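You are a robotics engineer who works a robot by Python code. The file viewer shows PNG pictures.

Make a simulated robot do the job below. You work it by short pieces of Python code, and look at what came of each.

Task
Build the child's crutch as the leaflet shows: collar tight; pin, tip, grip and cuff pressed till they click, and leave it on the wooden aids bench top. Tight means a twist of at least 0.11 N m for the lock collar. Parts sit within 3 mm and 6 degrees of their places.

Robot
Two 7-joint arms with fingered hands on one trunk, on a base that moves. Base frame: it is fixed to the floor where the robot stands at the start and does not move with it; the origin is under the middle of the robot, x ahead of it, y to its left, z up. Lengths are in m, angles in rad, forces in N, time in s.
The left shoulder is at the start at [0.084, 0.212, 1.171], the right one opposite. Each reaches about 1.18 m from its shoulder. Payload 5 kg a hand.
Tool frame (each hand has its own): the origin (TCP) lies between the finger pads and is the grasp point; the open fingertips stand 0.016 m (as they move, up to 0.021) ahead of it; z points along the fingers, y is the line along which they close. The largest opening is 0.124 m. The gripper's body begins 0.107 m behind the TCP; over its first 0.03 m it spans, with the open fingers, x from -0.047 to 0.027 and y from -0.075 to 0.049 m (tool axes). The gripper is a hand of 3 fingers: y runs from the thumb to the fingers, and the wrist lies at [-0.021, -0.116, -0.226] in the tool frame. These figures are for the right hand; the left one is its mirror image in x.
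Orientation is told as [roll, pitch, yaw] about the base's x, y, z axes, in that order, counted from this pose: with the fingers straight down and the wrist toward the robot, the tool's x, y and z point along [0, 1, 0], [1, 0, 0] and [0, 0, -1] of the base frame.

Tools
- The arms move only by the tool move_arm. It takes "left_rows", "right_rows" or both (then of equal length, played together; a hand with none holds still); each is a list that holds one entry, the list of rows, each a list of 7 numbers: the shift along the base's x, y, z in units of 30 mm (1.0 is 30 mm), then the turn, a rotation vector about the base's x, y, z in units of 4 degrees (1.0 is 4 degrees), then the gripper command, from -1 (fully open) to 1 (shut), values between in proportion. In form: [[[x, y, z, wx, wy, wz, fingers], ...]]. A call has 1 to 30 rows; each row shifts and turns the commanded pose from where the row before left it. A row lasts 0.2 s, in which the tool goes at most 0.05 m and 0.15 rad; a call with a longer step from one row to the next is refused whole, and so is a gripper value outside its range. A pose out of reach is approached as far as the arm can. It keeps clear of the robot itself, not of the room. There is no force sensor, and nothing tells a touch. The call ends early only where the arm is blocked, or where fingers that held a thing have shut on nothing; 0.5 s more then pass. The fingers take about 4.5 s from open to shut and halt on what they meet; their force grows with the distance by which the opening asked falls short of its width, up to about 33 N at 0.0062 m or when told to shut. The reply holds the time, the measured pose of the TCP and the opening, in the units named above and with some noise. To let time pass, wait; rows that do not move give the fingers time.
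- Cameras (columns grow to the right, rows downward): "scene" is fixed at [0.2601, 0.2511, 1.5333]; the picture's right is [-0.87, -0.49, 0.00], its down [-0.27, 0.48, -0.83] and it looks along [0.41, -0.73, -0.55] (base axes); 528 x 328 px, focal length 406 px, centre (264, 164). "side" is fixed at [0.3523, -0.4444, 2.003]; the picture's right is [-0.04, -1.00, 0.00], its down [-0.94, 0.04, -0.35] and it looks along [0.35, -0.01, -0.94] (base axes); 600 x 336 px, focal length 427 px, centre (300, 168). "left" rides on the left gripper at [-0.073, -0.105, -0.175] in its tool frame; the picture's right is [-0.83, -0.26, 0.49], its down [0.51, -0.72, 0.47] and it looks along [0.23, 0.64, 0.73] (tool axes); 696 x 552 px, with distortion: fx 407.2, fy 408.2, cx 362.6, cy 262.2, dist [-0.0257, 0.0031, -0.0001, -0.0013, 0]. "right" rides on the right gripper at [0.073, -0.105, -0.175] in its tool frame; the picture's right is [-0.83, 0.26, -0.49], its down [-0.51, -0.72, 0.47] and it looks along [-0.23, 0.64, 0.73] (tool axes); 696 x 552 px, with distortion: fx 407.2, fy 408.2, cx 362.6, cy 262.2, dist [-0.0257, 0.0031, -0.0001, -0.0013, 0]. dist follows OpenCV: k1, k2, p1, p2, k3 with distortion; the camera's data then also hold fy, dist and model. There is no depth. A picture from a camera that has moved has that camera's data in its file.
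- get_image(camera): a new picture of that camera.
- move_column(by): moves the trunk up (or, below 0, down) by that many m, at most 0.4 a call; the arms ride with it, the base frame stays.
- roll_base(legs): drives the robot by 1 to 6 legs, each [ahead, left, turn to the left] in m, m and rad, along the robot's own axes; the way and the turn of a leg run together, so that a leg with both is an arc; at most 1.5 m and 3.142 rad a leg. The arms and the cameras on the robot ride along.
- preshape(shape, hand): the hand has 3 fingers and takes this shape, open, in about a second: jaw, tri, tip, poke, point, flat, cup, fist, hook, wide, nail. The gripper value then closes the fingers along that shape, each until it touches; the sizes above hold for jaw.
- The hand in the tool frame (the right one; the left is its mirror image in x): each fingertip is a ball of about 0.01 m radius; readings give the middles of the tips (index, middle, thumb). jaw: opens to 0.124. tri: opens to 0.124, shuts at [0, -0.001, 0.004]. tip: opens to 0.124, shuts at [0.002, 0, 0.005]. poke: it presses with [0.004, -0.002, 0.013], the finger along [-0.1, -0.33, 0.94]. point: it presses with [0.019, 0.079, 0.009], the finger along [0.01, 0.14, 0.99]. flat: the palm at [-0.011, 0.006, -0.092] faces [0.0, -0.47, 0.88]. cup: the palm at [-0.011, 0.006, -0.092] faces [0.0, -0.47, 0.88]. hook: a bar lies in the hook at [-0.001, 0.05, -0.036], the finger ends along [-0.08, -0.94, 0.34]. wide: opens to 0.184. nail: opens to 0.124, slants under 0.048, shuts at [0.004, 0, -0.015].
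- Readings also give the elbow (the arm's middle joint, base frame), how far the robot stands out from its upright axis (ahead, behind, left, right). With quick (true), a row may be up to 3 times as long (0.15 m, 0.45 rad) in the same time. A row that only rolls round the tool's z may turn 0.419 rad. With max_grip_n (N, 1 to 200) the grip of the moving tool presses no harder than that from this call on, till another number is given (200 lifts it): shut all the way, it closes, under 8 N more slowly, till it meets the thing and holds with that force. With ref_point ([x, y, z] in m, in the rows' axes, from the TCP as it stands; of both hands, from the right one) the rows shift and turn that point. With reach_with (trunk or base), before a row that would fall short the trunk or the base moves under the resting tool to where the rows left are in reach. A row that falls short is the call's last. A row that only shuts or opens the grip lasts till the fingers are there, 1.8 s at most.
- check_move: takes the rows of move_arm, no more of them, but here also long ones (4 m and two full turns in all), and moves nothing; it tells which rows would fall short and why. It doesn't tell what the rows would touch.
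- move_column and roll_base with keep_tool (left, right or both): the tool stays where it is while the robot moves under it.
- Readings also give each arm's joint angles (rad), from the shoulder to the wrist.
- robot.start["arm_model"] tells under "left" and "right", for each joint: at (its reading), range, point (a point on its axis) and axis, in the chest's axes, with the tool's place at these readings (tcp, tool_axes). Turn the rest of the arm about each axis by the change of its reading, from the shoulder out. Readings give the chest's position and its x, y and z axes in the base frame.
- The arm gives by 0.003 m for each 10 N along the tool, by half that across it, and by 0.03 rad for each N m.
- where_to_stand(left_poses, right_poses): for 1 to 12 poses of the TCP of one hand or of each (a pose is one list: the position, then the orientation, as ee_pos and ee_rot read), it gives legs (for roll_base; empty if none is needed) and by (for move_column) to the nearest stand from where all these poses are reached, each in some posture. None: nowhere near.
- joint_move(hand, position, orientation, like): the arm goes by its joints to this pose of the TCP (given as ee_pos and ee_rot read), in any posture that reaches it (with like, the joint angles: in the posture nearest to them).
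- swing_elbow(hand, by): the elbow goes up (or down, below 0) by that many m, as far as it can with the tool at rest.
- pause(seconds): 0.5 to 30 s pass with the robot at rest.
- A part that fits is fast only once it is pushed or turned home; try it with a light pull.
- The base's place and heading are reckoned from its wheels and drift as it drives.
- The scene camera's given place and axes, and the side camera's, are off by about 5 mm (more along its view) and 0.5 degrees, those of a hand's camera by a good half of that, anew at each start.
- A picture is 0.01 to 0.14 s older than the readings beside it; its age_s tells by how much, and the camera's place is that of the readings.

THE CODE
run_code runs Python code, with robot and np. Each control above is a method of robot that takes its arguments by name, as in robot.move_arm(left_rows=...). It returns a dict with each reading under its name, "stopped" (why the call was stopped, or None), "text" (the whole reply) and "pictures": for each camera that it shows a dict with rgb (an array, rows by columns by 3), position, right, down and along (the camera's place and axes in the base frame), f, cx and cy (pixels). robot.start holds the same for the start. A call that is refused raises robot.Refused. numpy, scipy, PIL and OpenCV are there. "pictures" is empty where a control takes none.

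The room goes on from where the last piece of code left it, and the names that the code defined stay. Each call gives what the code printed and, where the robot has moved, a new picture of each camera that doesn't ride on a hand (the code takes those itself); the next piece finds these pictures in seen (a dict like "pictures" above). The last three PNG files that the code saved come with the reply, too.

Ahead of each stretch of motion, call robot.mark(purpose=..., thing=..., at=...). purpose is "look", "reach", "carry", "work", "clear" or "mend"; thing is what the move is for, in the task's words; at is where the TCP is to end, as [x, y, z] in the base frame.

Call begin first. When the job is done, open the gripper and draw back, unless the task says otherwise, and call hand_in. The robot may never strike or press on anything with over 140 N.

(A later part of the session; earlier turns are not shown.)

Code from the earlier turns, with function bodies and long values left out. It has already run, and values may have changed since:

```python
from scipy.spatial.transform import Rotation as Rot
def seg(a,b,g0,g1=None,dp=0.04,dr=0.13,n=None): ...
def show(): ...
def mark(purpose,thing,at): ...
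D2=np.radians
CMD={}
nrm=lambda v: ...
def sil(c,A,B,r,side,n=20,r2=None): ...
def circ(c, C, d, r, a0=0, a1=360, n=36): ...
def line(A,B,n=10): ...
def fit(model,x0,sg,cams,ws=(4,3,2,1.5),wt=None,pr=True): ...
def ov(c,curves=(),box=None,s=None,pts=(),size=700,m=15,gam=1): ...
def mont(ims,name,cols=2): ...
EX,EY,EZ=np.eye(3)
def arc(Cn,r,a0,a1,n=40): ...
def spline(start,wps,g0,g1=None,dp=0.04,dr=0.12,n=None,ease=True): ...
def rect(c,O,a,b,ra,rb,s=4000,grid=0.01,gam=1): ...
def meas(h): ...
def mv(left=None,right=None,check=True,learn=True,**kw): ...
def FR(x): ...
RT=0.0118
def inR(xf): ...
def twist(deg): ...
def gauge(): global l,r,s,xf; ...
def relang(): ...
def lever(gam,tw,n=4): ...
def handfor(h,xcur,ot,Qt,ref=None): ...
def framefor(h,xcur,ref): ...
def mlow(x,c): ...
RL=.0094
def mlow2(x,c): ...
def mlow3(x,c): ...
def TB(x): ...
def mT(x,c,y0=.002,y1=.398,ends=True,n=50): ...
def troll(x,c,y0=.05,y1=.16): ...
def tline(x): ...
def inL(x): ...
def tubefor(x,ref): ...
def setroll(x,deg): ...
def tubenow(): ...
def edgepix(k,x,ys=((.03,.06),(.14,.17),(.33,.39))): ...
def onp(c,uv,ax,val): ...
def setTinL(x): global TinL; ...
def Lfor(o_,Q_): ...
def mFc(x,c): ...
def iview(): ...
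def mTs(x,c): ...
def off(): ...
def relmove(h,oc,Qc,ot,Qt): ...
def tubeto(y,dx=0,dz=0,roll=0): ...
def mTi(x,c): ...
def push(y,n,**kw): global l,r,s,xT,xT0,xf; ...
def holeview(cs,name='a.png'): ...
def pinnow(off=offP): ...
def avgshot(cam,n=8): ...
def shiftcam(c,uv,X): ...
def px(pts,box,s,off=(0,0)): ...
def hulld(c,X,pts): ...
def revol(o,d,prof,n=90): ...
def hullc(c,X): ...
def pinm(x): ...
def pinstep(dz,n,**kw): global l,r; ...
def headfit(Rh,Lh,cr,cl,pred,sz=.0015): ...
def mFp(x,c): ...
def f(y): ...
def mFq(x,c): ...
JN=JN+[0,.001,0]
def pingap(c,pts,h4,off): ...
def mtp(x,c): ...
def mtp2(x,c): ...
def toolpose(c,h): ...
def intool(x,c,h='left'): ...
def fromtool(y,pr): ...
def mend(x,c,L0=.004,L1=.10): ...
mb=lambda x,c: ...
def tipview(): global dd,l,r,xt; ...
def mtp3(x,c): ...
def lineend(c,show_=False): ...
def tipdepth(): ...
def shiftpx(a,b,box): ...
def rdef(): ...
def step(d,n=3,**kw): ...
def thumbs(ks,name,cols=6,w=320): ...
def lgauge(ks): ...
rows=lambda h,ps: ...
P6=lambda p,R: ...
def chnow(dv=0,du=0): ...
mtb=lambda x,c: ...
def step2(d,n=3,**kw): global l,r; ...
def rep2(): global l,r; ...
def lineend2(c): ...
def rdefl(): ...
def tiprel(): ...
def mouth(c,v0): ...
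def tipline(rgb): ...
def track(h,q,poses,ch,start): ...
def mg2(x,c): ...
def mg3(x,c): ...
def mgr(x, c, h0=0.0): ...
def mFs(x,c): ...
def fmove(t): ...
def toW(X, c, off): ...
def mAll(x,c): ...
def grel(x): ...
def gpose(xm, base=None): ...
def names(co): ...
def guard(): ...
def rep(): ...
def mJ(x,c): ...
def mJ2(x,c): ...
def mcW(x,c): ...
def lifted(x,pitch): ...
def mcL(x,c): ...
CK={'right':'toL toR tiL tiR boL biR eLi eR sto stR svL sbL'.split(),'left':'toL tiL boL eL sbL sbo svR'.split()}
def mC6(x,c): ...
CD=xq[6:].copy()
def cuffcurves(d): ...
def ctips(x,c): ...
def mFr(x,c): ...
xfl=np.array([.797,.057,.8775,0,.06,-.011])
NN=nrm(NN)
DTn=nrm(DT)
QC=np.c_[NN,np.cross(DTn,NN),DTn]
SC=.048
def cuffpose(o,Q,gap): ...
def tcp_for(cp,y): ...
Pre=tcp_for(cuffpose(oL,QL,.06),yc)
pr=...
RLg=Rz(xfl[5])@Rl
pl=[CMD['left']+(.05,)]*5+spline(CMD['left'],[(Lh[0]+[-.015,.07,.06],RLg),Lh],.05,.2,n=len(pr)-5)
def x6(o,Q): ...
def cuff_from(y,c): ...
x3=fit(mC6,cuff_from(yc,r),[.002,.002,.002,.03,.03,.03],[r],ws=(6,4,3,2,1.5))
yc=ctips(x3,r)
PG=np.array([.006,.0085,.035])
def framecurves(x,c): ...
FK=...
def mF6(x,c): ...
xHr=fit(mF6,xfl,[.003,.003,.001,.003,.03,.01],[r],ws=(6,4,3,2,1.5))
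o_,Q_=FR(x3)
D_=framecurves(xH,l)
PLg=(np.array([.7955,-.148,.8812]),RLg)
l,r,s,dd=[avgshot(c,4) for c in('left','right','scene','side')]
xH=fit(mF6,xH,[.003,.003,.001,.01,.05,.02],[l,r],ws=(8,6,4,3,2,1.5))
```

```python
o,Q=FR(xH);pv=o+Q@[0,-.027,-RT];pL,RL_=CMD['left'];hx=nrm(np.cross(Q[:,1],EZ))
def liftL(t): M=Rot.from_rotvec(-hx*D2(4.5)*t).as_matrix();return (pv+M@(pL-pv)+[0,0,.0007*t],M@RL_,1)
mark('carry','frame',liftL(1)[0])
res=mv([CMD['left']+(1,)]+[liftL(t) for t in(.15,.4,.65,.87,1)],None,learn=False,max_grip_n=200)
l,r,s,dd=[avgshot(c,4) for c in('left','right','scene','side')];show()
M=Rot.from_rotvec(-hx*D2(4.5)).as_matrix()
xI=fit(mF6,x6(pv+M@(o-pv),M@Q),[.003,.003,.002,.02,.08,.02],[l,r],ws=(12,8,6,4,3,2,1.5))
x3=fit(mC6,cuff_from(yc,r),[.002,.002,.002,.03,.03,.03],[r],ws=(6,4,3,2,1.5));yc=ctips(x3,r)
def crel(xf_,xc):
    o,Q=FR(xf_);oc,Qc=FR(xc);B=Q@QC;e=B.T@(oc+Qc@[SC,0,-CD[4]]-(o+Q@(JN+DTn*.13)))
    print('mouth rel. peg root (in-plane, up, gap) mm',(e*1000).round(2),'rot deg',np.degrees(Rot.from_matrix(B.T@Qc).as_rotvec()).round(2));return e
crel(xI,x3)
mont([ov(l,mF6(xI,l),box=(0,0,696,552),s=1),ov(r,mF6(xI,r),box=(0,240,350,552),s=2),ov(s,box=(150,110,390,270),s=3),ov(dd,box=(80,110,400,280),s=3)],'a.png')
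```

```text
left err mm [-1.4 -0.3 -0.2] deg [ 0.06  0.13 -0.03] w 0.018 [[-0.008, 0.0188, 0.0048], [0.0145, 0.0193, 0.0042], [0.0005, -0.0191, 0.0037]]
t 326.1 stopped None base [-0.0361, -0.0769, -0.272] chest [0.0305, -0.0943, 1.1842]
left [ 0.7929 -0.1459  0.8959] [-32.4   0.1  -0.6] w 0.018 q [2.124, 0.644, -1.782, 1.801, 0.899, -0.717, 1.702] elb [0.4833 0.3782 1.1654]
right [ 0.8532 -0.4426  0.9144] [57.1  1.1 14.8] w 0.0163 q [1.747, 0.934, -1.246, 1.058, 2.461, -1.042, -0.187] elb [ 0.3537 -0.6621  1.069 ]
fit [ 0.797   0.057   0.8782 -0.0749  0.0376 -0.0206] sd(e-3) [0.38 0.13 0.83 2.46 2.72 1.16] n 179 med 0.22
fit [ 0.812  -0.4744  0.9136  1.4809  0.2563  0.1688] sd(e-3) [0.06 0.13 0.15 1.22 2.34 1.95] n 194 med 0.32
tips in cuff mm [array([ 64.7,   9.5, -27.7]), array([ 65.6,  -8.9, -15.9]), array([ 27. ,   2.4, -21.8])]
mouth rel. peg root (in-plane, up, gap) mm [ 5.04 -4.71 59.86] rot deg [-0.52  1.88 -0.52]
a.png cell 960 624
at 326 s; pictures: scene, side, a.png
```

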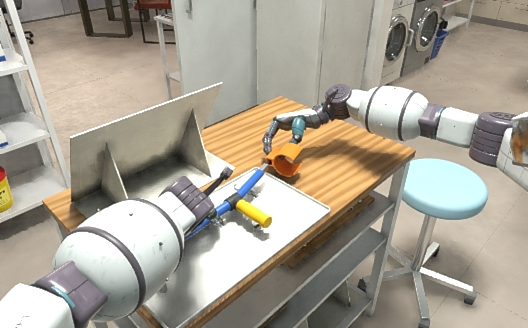

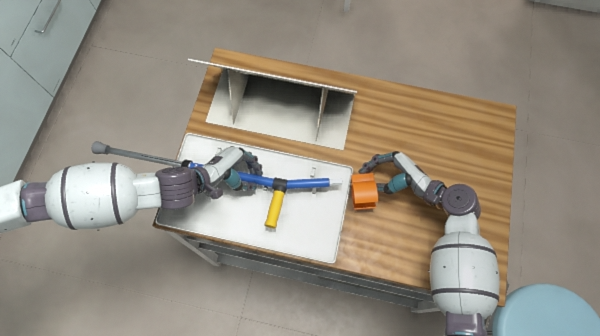

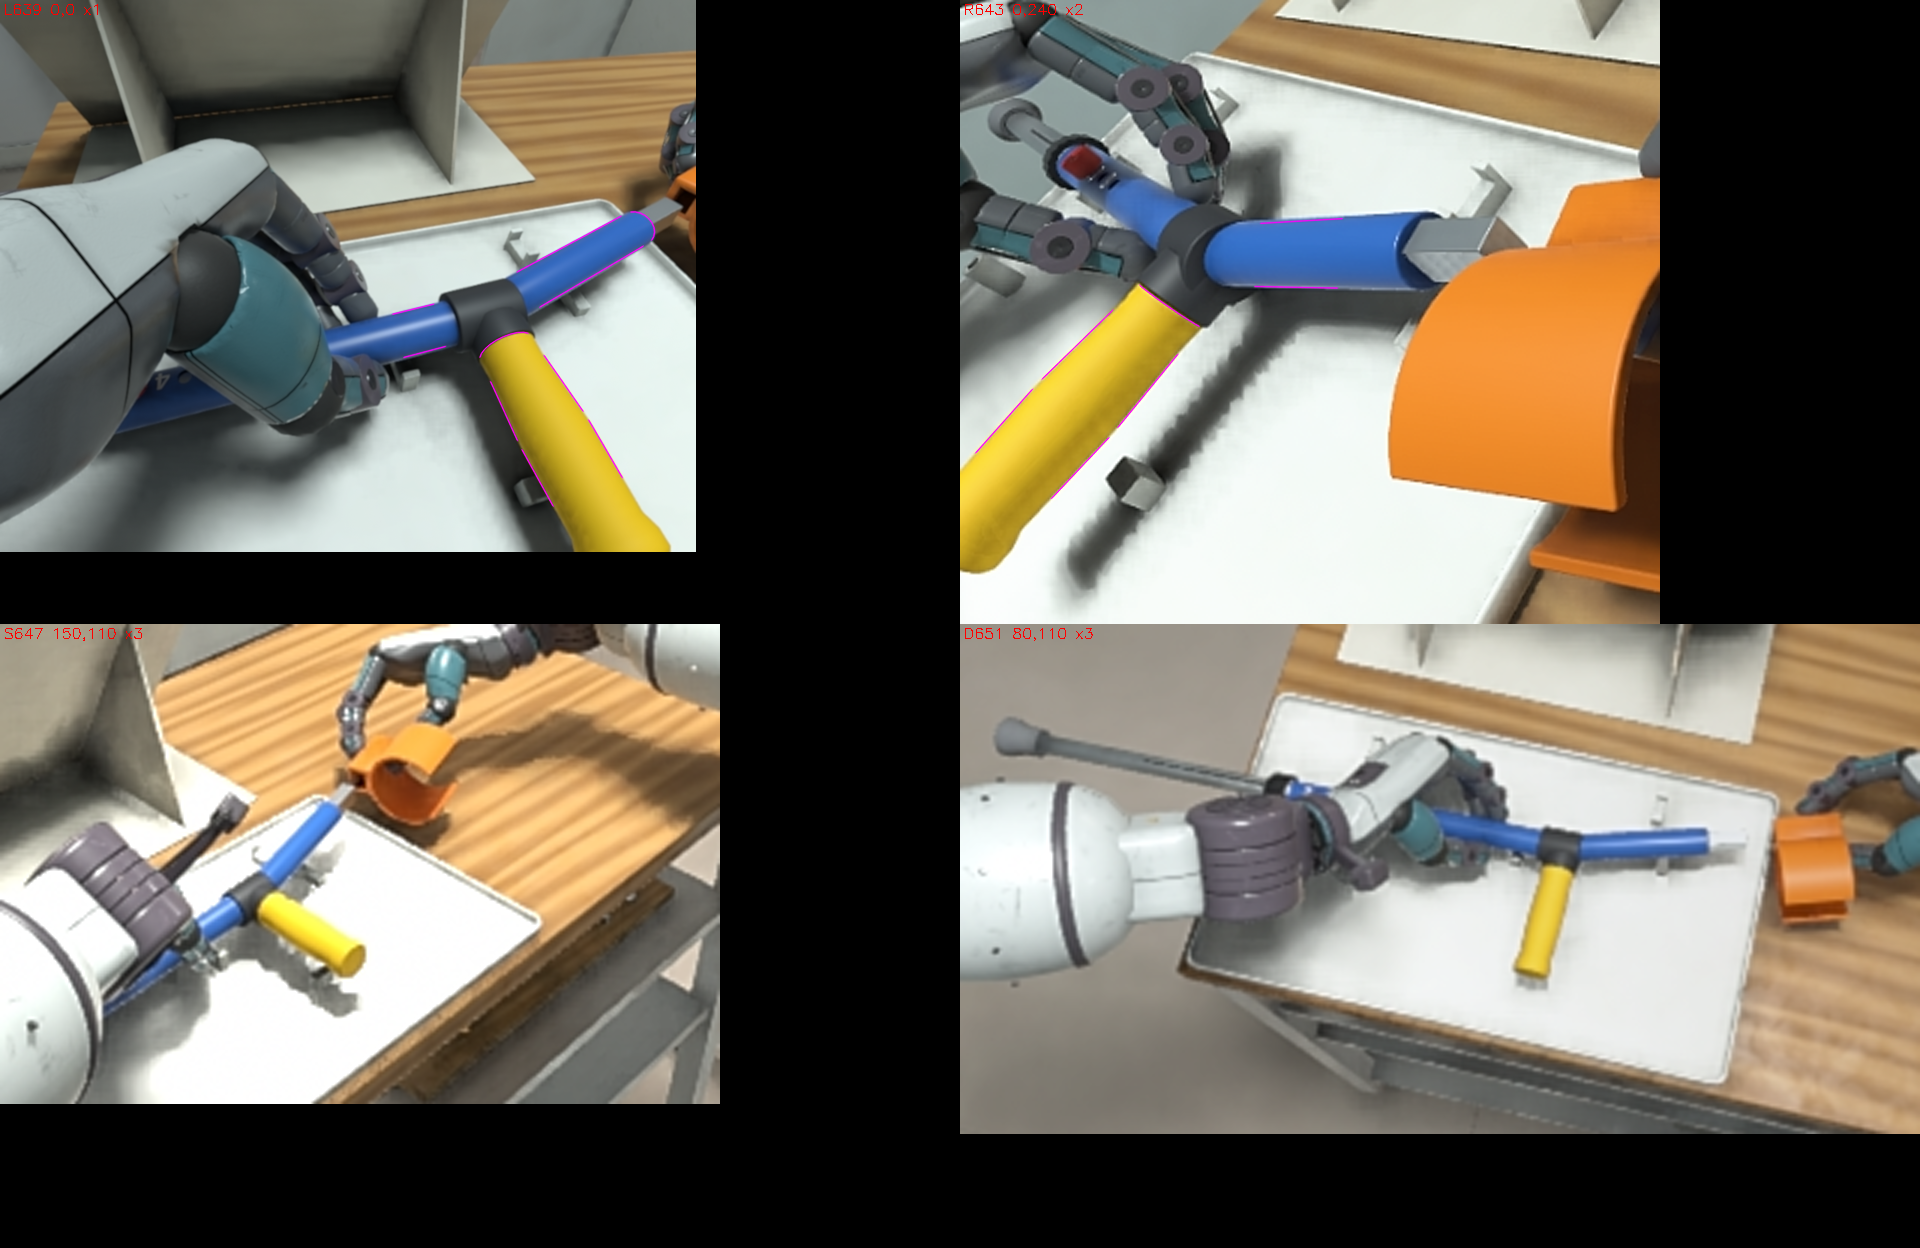

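```python
_cc2=cuffcurves
def cuffcurves(d):
    c_=_cc2(d);ro,ri,sx,sw,H,ea,zs=d;a,b,hh=.0417,.0545,.0085
    c_.update(mi=line([a,-hh*.7,-H],[a,hh*.7,-H],8),mt=line([a+.001,hh,-H],[a+.008,hh,-H],6),mb=line([a+.001,-hh,-H],[b-.001,-hh,-H],6),svL2=line([sx,sw,-H+.002],[sx,sw,-H+.018],8),biA=arc([0,0,-H],ri,-20,100,20),boA=arc([0,0,-H],ro,-130,-40,16))
    return c_
FK['right']='topa topsb g1a g1b g2a g2b gm pfar pmid pend'.split();FK['left']='maina mainb topa topb g1a g1b g2a g2b end gm pfar'.split()
CK['right']='toL boL eL eR svL sbL toR2'.split();CK['left']='sbo svL2 mi mt'.split()
def mX(x,c):
    cs=mF6(x[:6],c)+mC6(x[6:12],c)
    if c['name']=='left':
        M=Rot.from_rotvec(x[15:18]).as_matrix();C0=np.array([.82,-.35,.91]);cs=[(X-C0)@M.T+C0+x[12:15] for X in cs]
    return cs
sgX=[.003,.003,.003,.01,.02,.01]+[.002]*3+[.02]*3+[.0012]*3+[.004]*3
xX=fit(mX,np.r_[xI,x3,np.zeros(6)],sgX,[l,r],ws=(3,2,1.5,1.2));crel(xX[:6],xX[6:12])
mont([ov(l,mX(xX,l),box=(610,160,696,260),s=9,gam=.7),ov(r,mX(xX,r),box=(170,310,370,410),s=5),ov(l,box=(610,160,696,260),s=9,gam=.7),ov(r,mX(xX,r),size=1000)],'a.png')
```

```text
fit [ 0.7969  0.0574  0.8791 -0.0714  0.0367 -0.02    0.812  -0.4743  0.9133  1.485   0.2594  0.1699 -0.0005 -0.      0.0006  0.0017 -0.0021  0.0002] sd(e-3) [0.4  0.29 0.76 2.08 2.79 1.11 0.05 0.11 0.12 1.08 1.86 1.73 0.2  0.35 0.27 2.24 2.97 1.2 ] n 382 med 0.27
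mouth rel. peg root (in-plane, up, gap) mm [ 4.72 -4.09 59.88] rot deg [-0.44  1.99 -0.67]
a.png cell 1000 900
at 326 s; pictures: a.png
```

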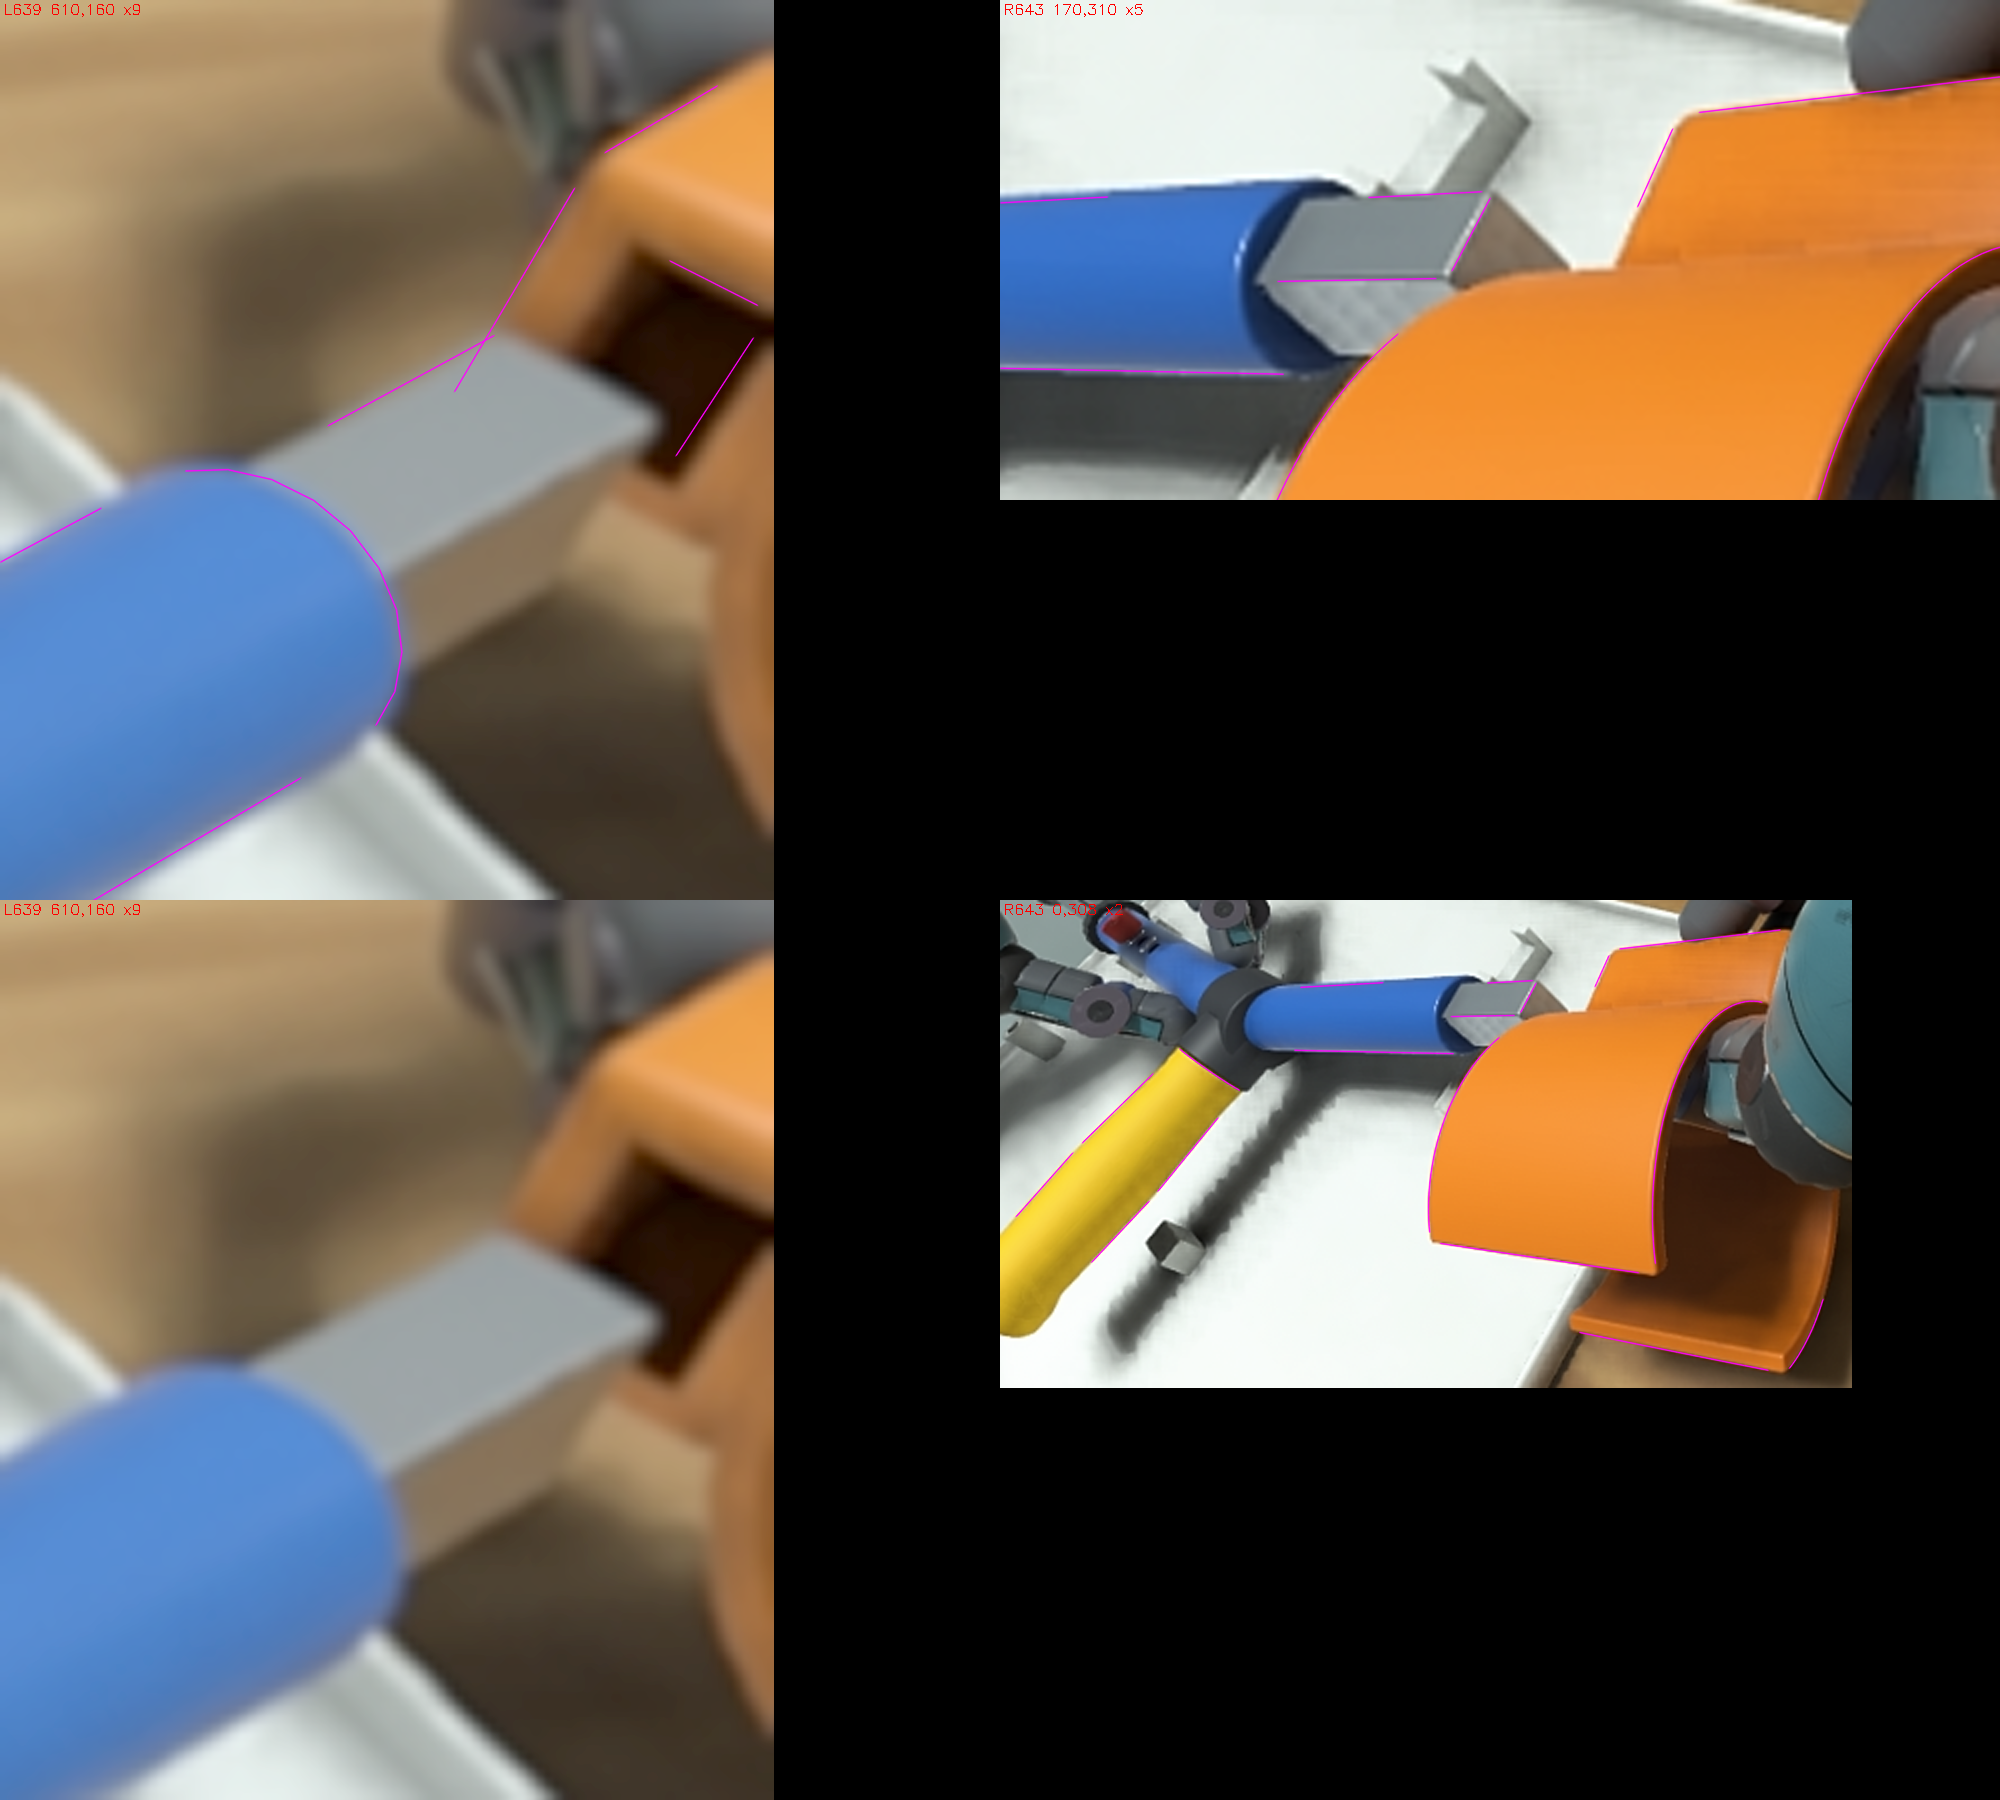

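```python
def cmd_for(xX,gap):
    o,Q=FR(xX[:6]);oc,Qc=FR(xX[6:12]);ot,Qt=cuffpose(o,Q,gap);M=Qt@Qc.T;p,R=CMD['right'];return ot+M@(p-oc),M@R
mark('carry','cuff',cmd_for(xX,0)[0])
res=mv(None,seg(CMD['right'],cmd_for(xX,.039),1,n=3))
l,r,s,dd=[avgshot(c,4) for c in('left','right','scene','side')]
PG[0]=.0063
FK['right']='topa topsb g1a g1b g2a g2b gm pfar pmid'.split();FK['left']='maina mainb topa topb g1a g1b g2a g2b end gm pfar pmid pnear'.split();CK['left']='sbo2 svL2 boA'.split()
_cc3=cuffcurves
def cuffcurves(d):
    c_=_cc3(d);ro,ri,sx,sw,H,ea,zs=d;c_.update(sbo2=line([sx,.002,-H],[sx,sw*.85,-H],6),boA=arc([0,0,-H],ro,-65,-28,12));return c_
x0=xX.copy();x0[6:12]=x6(*cuffpose(*FR(xX[:6]),.039))
x0[6:12]=fit(mC6,cuff_from(yc,r),[.002,.002,.002,.03,.03,.03],[r],ws=(6,4,3,2,1.5))
xY=fit(mX,x0,sgX,[l,r],ws=(5,4,3,2,1.5,1.2));crel(xY[:6],xY[6:12]);yc=ctips(xY[6:12],r)
mont([ov(l,mX(xY,l),box=(610,160,696,260),s=9,gam=.7),ov(r,mX(xY,r),box=(170,310,370,410),s=5),ov(l,box=(610,160,696,260),s=9,gam=.7),ov(dd,box=(300,150,400,220),s=10)],'a.png')
```

```text
right err mm [0.6 0.5 0.2] deg [0.29 0.11 0.13] w 0.0163 [[0.0072, 0.0166, 0.006], [-0.0147, 0.0169, 0.0046], [-0.0007, -0.0213, 0.0029]]
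fit [ 0.8009 -0.453   0.9165  1.5056  0.224   0.1509] sd(e-3) [0.07 0.14 0.15 1.31 2.35 2.05] n 140 med 0.18
fit [ 0.7976  0.0581  0.8806 -0.0684  0.0343 -0.0181  0.8009 -0.453   0.9165  1.5056  0.2237  0.151  -0.001  -0.0006 -0.0002  0.0026 -0.0032  0.0009] sd(e-3) [0.56 0.4  1.07 2.91 2.91 1.76 0.05 0.11 0.12 1.06 1.85 1.68 0.26 0.5  0.29 2.76 2.95 1.71] n 387 med 0.25
mouth rel. peg root (in-plane, up, gap) mm [-0.59  1.42 38.74] rot deg [ 0.42 -0.16 -0.16]
tips in cuff mm [array([ 65.2,   9.3, -27.9]), array([ 66.2,  -9.2, -16. ]), array([ 27.5,   2. , -21.9])]
a.png cell 1000 900
at 327 s; pictures: scene, side, a.png
```

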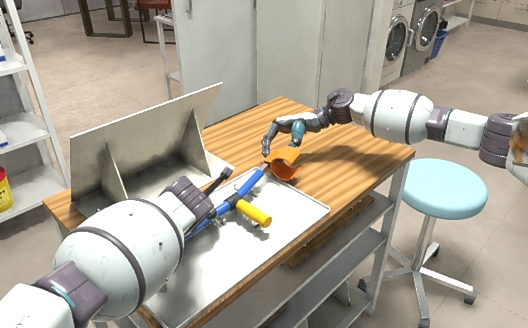

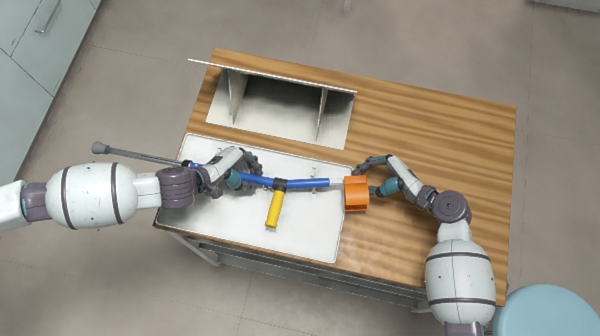

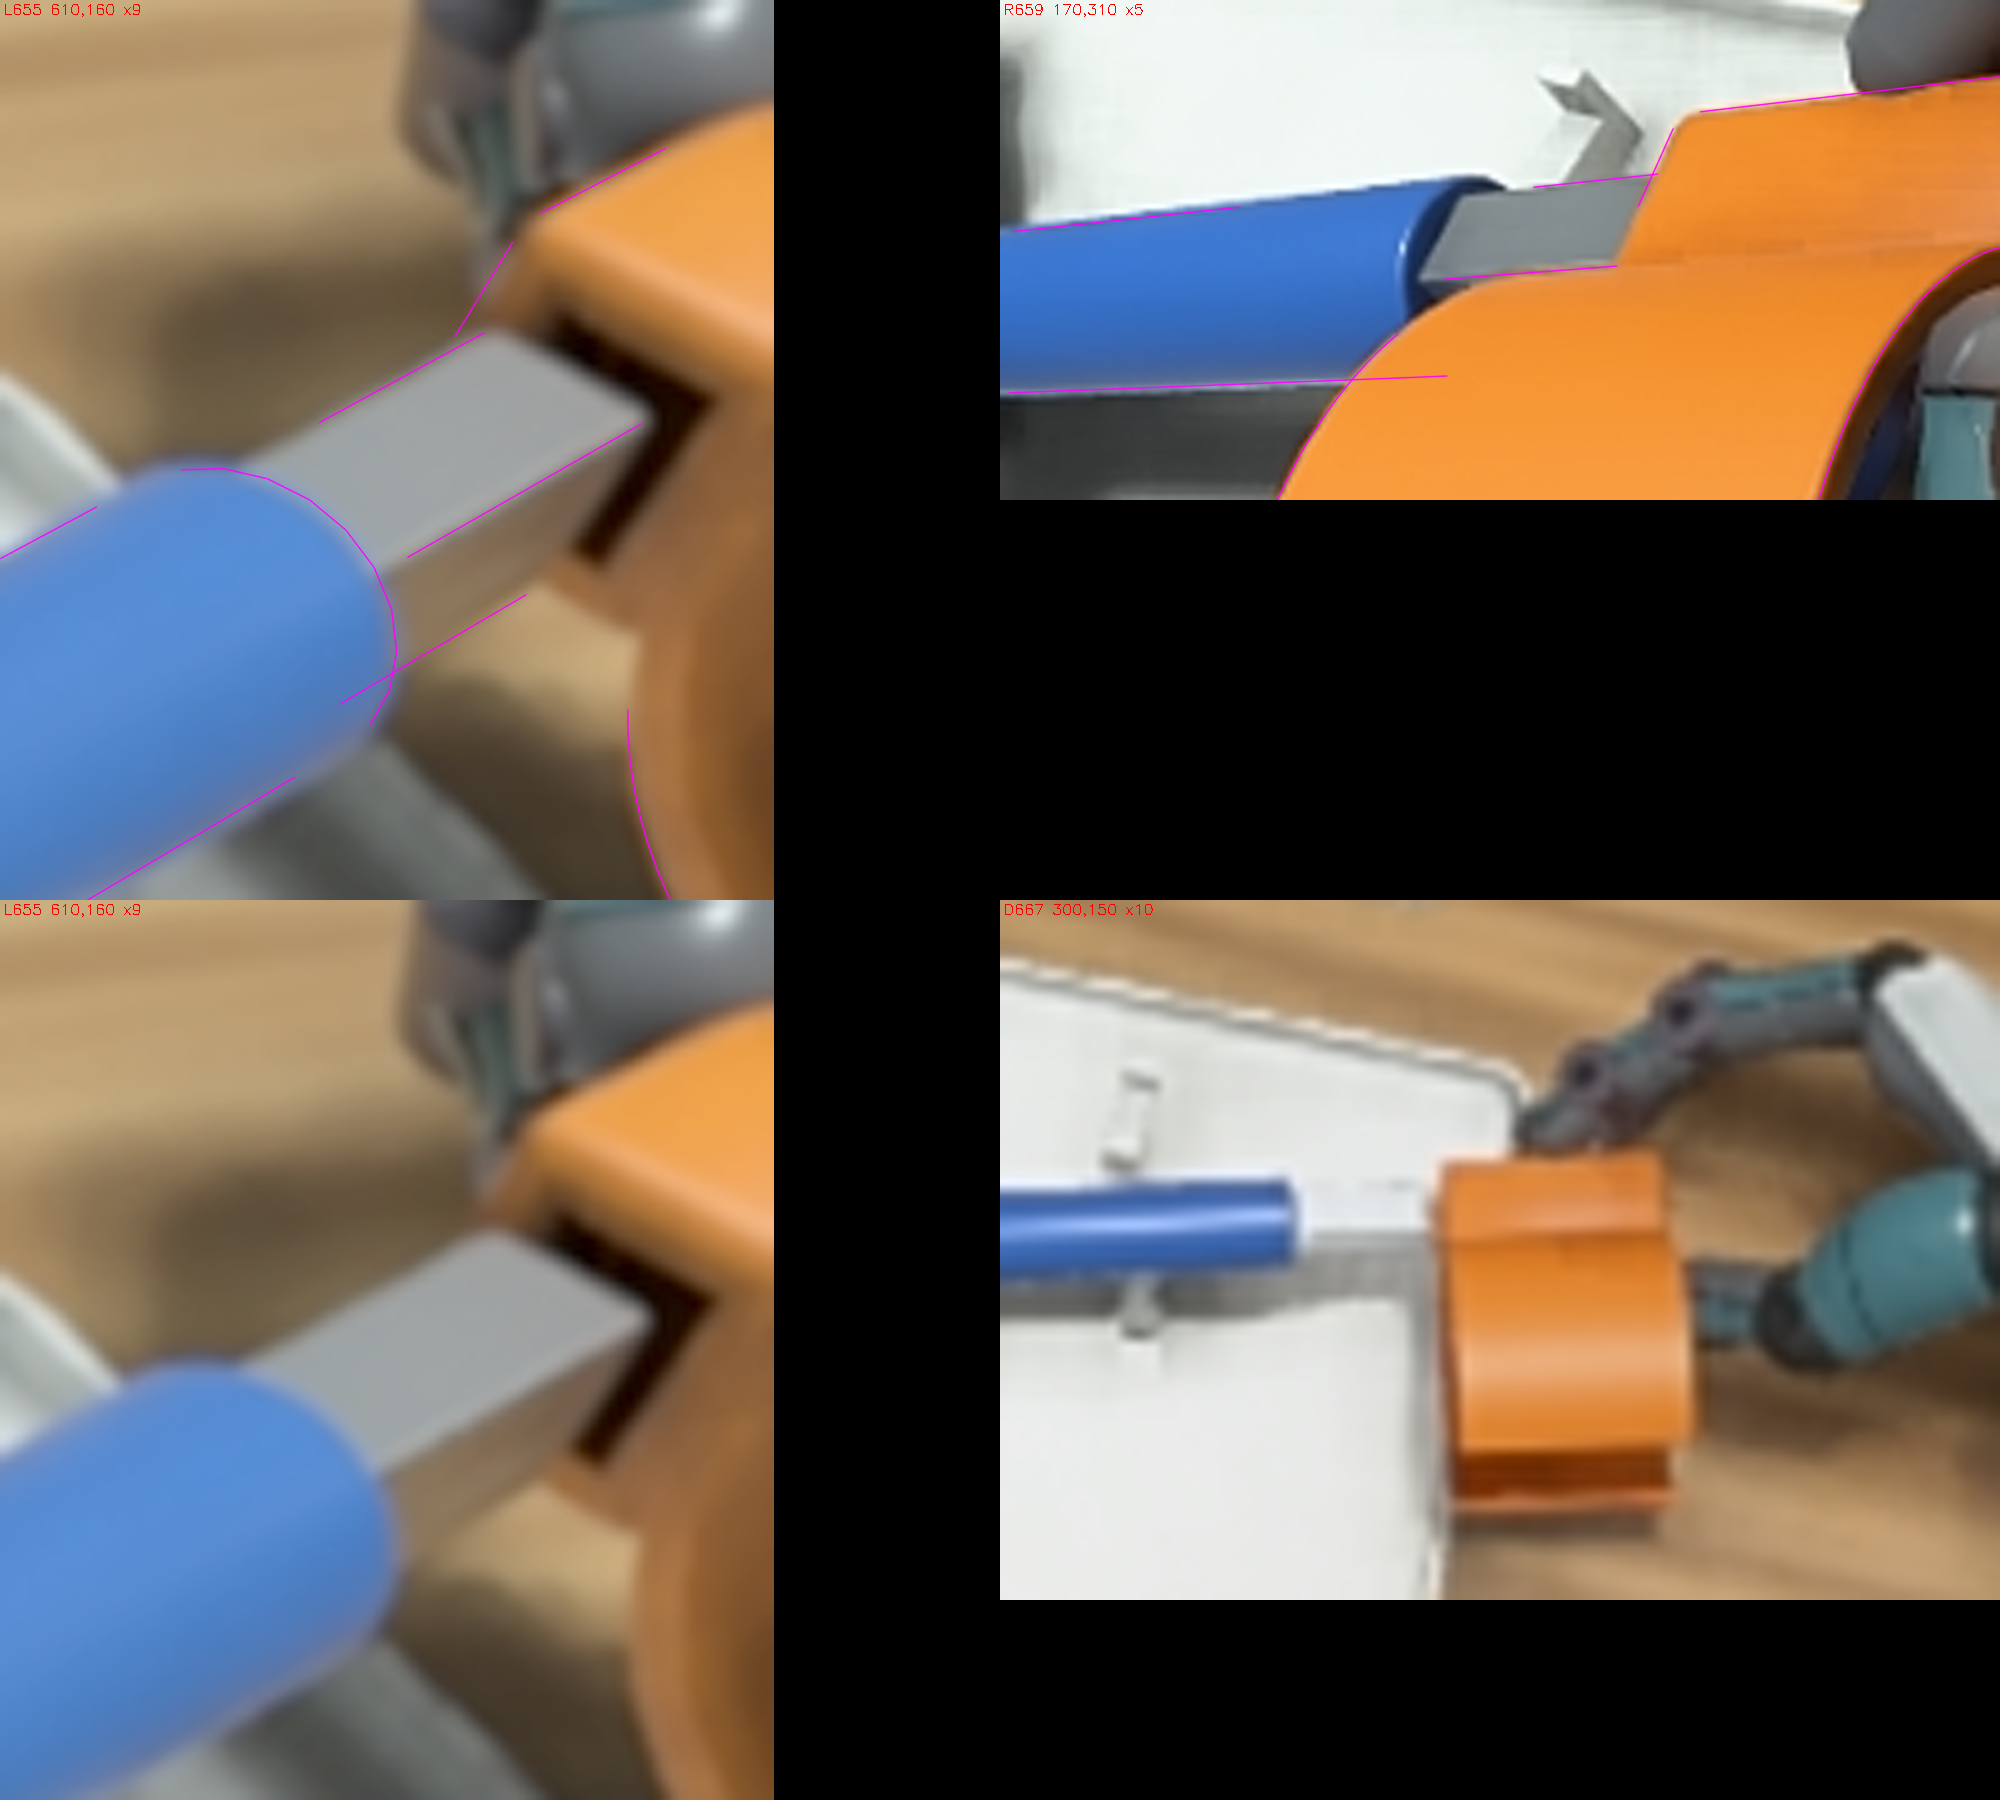

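```python
l0_,r0_=l,r
l,r=[avgshot(c,8) for c in('left','right')]
print(toolpose(l0_,'left')[0],toolpose(l,'left')[0],toolpose(r0_,'right')[0],toolpose(r,'right')[0])
_fc=framecurves
def framecurves(x,c):
    D=_fc(x,c);o,Q=FR(x[:6]);t=lambda s_,a=0,b=0:o+Q@(JN+DTn*s_+NN*a+EZ*b)
    D['pnear']=line(t(.15,-PG[0],-PG[1]),t(.163,-PG[0],-PG[1]),8);D['pend']=line(t(.13+PG[2],-.005,PG[1]),t(.13+PG[2],.005,PG[1]),8);D['pend2']=line(t(.13+PG[2],-PG[0],-.005),t(.13+PG[2],-PG[0],.006),8)
    D['proot']=line(t(.13,-.005,PG[1]),t(.13,.005,PG[1]),8)
    return D
FK['left']='maina mainb topa topb g1a g1b g2a g2b end gm pfar pmid pnear pend pend2'.split();CK['left']='mi mt svL2 boA'.split()
FK['right']='topsa topb g1a g1b g2a g2b gm pfar pmid proot'.split()
def mXP(x,c):
    PG[:]=x[18:21];return mX(x,c)
x0=np.r_[xY,.0063,.0085,.035];x0[12:15]=[-.0012,0,0]
xZ=fit(mXP,x0,list(sgX)+[3e-4,3e-4,1e-3],[l,r],ws=(3,2.5,2,1.5,1.2));crel(xZ[:6],xZ[6:12])
mont([ov(l,mXP(xZ,l),box=(630,165,696,250),s=11,gam=.7),ov(r,mXP(xZ,r),box=(200,315,340,400),s=7),ov(l,box=(630,165,696,250),s=11,gam=.7),ov(r,box=(200,315,340,400),s=7)],'a.png')
```

```text
[ 0.7934 -0.146   0.8956] [ 0.7934 -0.146   0.8956] [ 0.8436 -0.4224  0.918 ] [ 0.8436 -0.4224  0.918 ]
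fit [ 0.7972  0.058   0.8817 -0.0661  0.0314 -0.0161  0.8009 -0.4531  0.9165  1.5056  0.2236  0.151  -0.0014 -0.0003 -0.0003  0.0014 -0.0026  0.
  0.0064  0.0081  0.0351] sd(e-3) [0.46 0.24 0.85 2.36 2.54 1.27 0.05 0.11 0.12 1.06 1.76 1.68 0.19 0.34 0.25 2.09 2.6  1.32 0.08 0.16 0.4 ] n 419 med 0.27
mouth rel. peg root (in-plane, up, gap) mm [-1.03  1.33 38.52] rot deg [ 0.33 -0.27 -0.35]
a.png cell 980 935
at 327 s; pictures: a.png
```

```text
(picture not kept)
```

```python
PG[:]=xZ[18:21];o,Q=FR(xZ[:6]);Bq=Q@QC;pR,RR_=CMD['right'];dl=Bq@[.001,-.0009,0];axc=-Bq[:,2]
res=mv(None,[(pR+dl+axc*d,RR_,1) for d in(.001,.0025,.004,.006,.009,.012)],learn=False)
l,r=[avgshot(c,4) for c in('left','right')];show()
mont([ov(l,box=(610,160,696,260),s=9,gam=.7),ov(r,box=(200,315,340,400),s=7)],'a.png')
```

```text
right err mm [-0.1  0.5 -0.2] deg [0.17 0.11 0.03] w 0.0163 [[0.0072, 0.0166, 0.006], [-0.0147, 0.0169, 0.0046], [-0.0007, -0.0213, 0.0029]]
t 329.0 stopped None base [-0.0361, -0.0769, -0.272] chest [0.0306, -0.0943, 1.1841]
left [ 0.7933 -0.146   0.8957] [-32.4   0.2  -0.7] w 0.018 q [2.124, 0.644, -1.782, 1.799, 0.899, -0.717, 1.702] elb [0.4833 0.3782 1.1654]
right [ 0.8409 -0.4106  0.916 ] [57.9  0.3 12.8] w 0.0163 q [1.712, 0.981, -1.236, 1.21, 2.445, -0.916, -0.117] elb [ 0.3348 -0.6783  1.0652]
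a.png cell 980 900
at 329 s; pictures: scene, side, a.png
```

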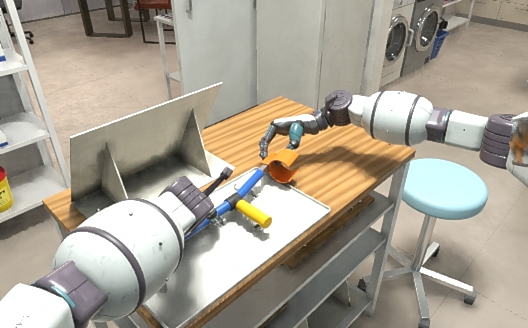

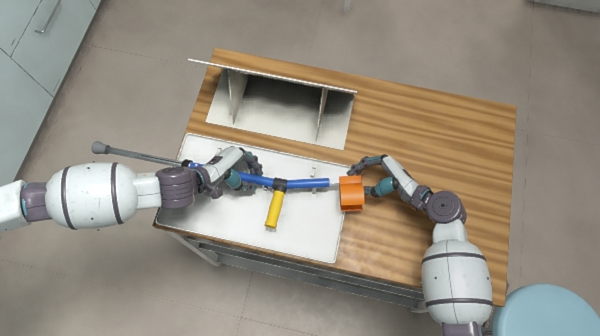

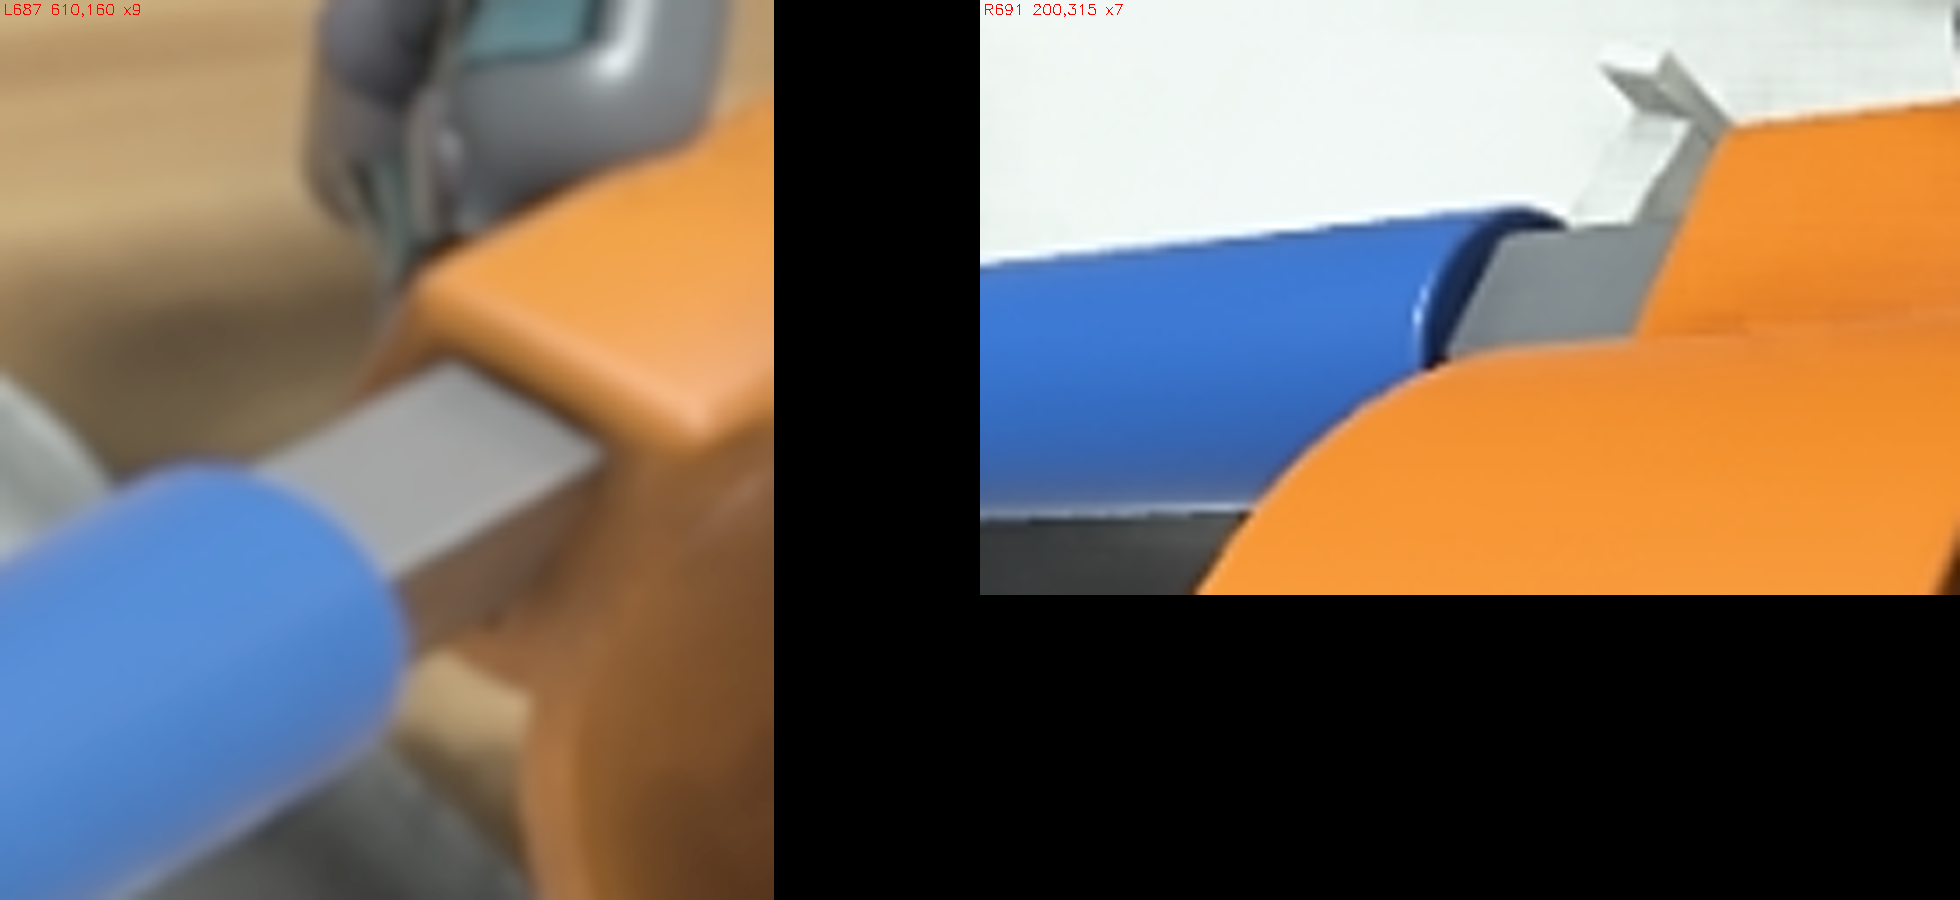

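```python
pR,RR_=CMD['right'];pL,RL_=CMD['left'];PL0=meas('left')[0];PR0=pR.copy();CL0=pL.copy()
fl_=nrm(o+Q@[0,-.205,0]-(o+Q@(JN+DTn*.168)));print(fl_,axc)
mark('work','cuff',pR+axc*.0265)
ds=[.005,.011,.016,.02,.0235,.0265,.0265,.0265];e1=[0,0,0,0,0,0,.0025,.005];e2=[0,0,0,0,.001,.002,.003,.004]
res=mv([(pL-fl_*e,RL_,1) for e in e2],[(pR+axc*d+fl_*e,RR_,1) for d,e in zip(ds,e1)],learn=False)
def rep2():
    for h,p_,c_ in(('left',PL0,CL0),('right',PR0,PR0)):
        a=(meas(h)[0]-p_)@fl_*1000;b=(CMD[h][0]-c_)@fl_*1000;print(h,'moved %.1f cmd %.1f force~%.0f N'%(a,b,(a-b)/(.2 if h=='left' else -.27)))
rep2()
l,r,s,dd=[avgshot(c,4) for c in('left','right','scene','side')];show()
mont([ov(l,box=(600,160,696,270),s=8,gam=.7),ov(r,box=(220,300,380,420),s=6),ov(dd,box=(290,150,390,220),s=10),ov(dd,box=(80,110,400,280),s=3)],'a.png')
```

```text
[-0.1659  0.9843 -0.0596] [-0.2441  0.9681 -0.056 ]
left err mm [-0.9  3.7  0.2] deg [0.24 0.17 0.1 ] w 0.0181 [[-0.0078, 0.0181, 0.0038], [0.0145, 0.0193, 0.0042], [0.0012, -0.0203, 0.0031]]
right err mm [ 1.4 -3.8  0.9] deg [ 0.08 -0.03 -0.3 ] w 0.0163 [[0.0105, 0.017, 0.0044], [-0.0157, 0.0175, 0.004], [-0.001, -0.0215, 0.0032]]
left moved -0.0 cmd -4.0 force~20 N
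right moved 27.4 cmd 31.4 force~15 N
t 331.0 stopped None base [-0.0361, -0.0769, -0.272] chest [0.0315, -0.0956, 1.1823]
left [ 0.7955 -0.1461  0.8958] [-32.3   0.1  -0.5] w 0.0181 q [2.136, 0.641, -1.791, 1.798, 0.902, -0.716, 1.707] elb [0.4836 0.3768 1.1699]
right [ 0.8346 -0.3844  0.9156] [57.8  0.2 12.4] w 0.0163 q [1.724, 0.993, -1.272, 1.285, 2.44, -0.848, -0.084] elb [ 0.3294 -0.6811  1.0718]
a.png cell 1000 880
at 331 s; pictures: scene, side, a.png
```

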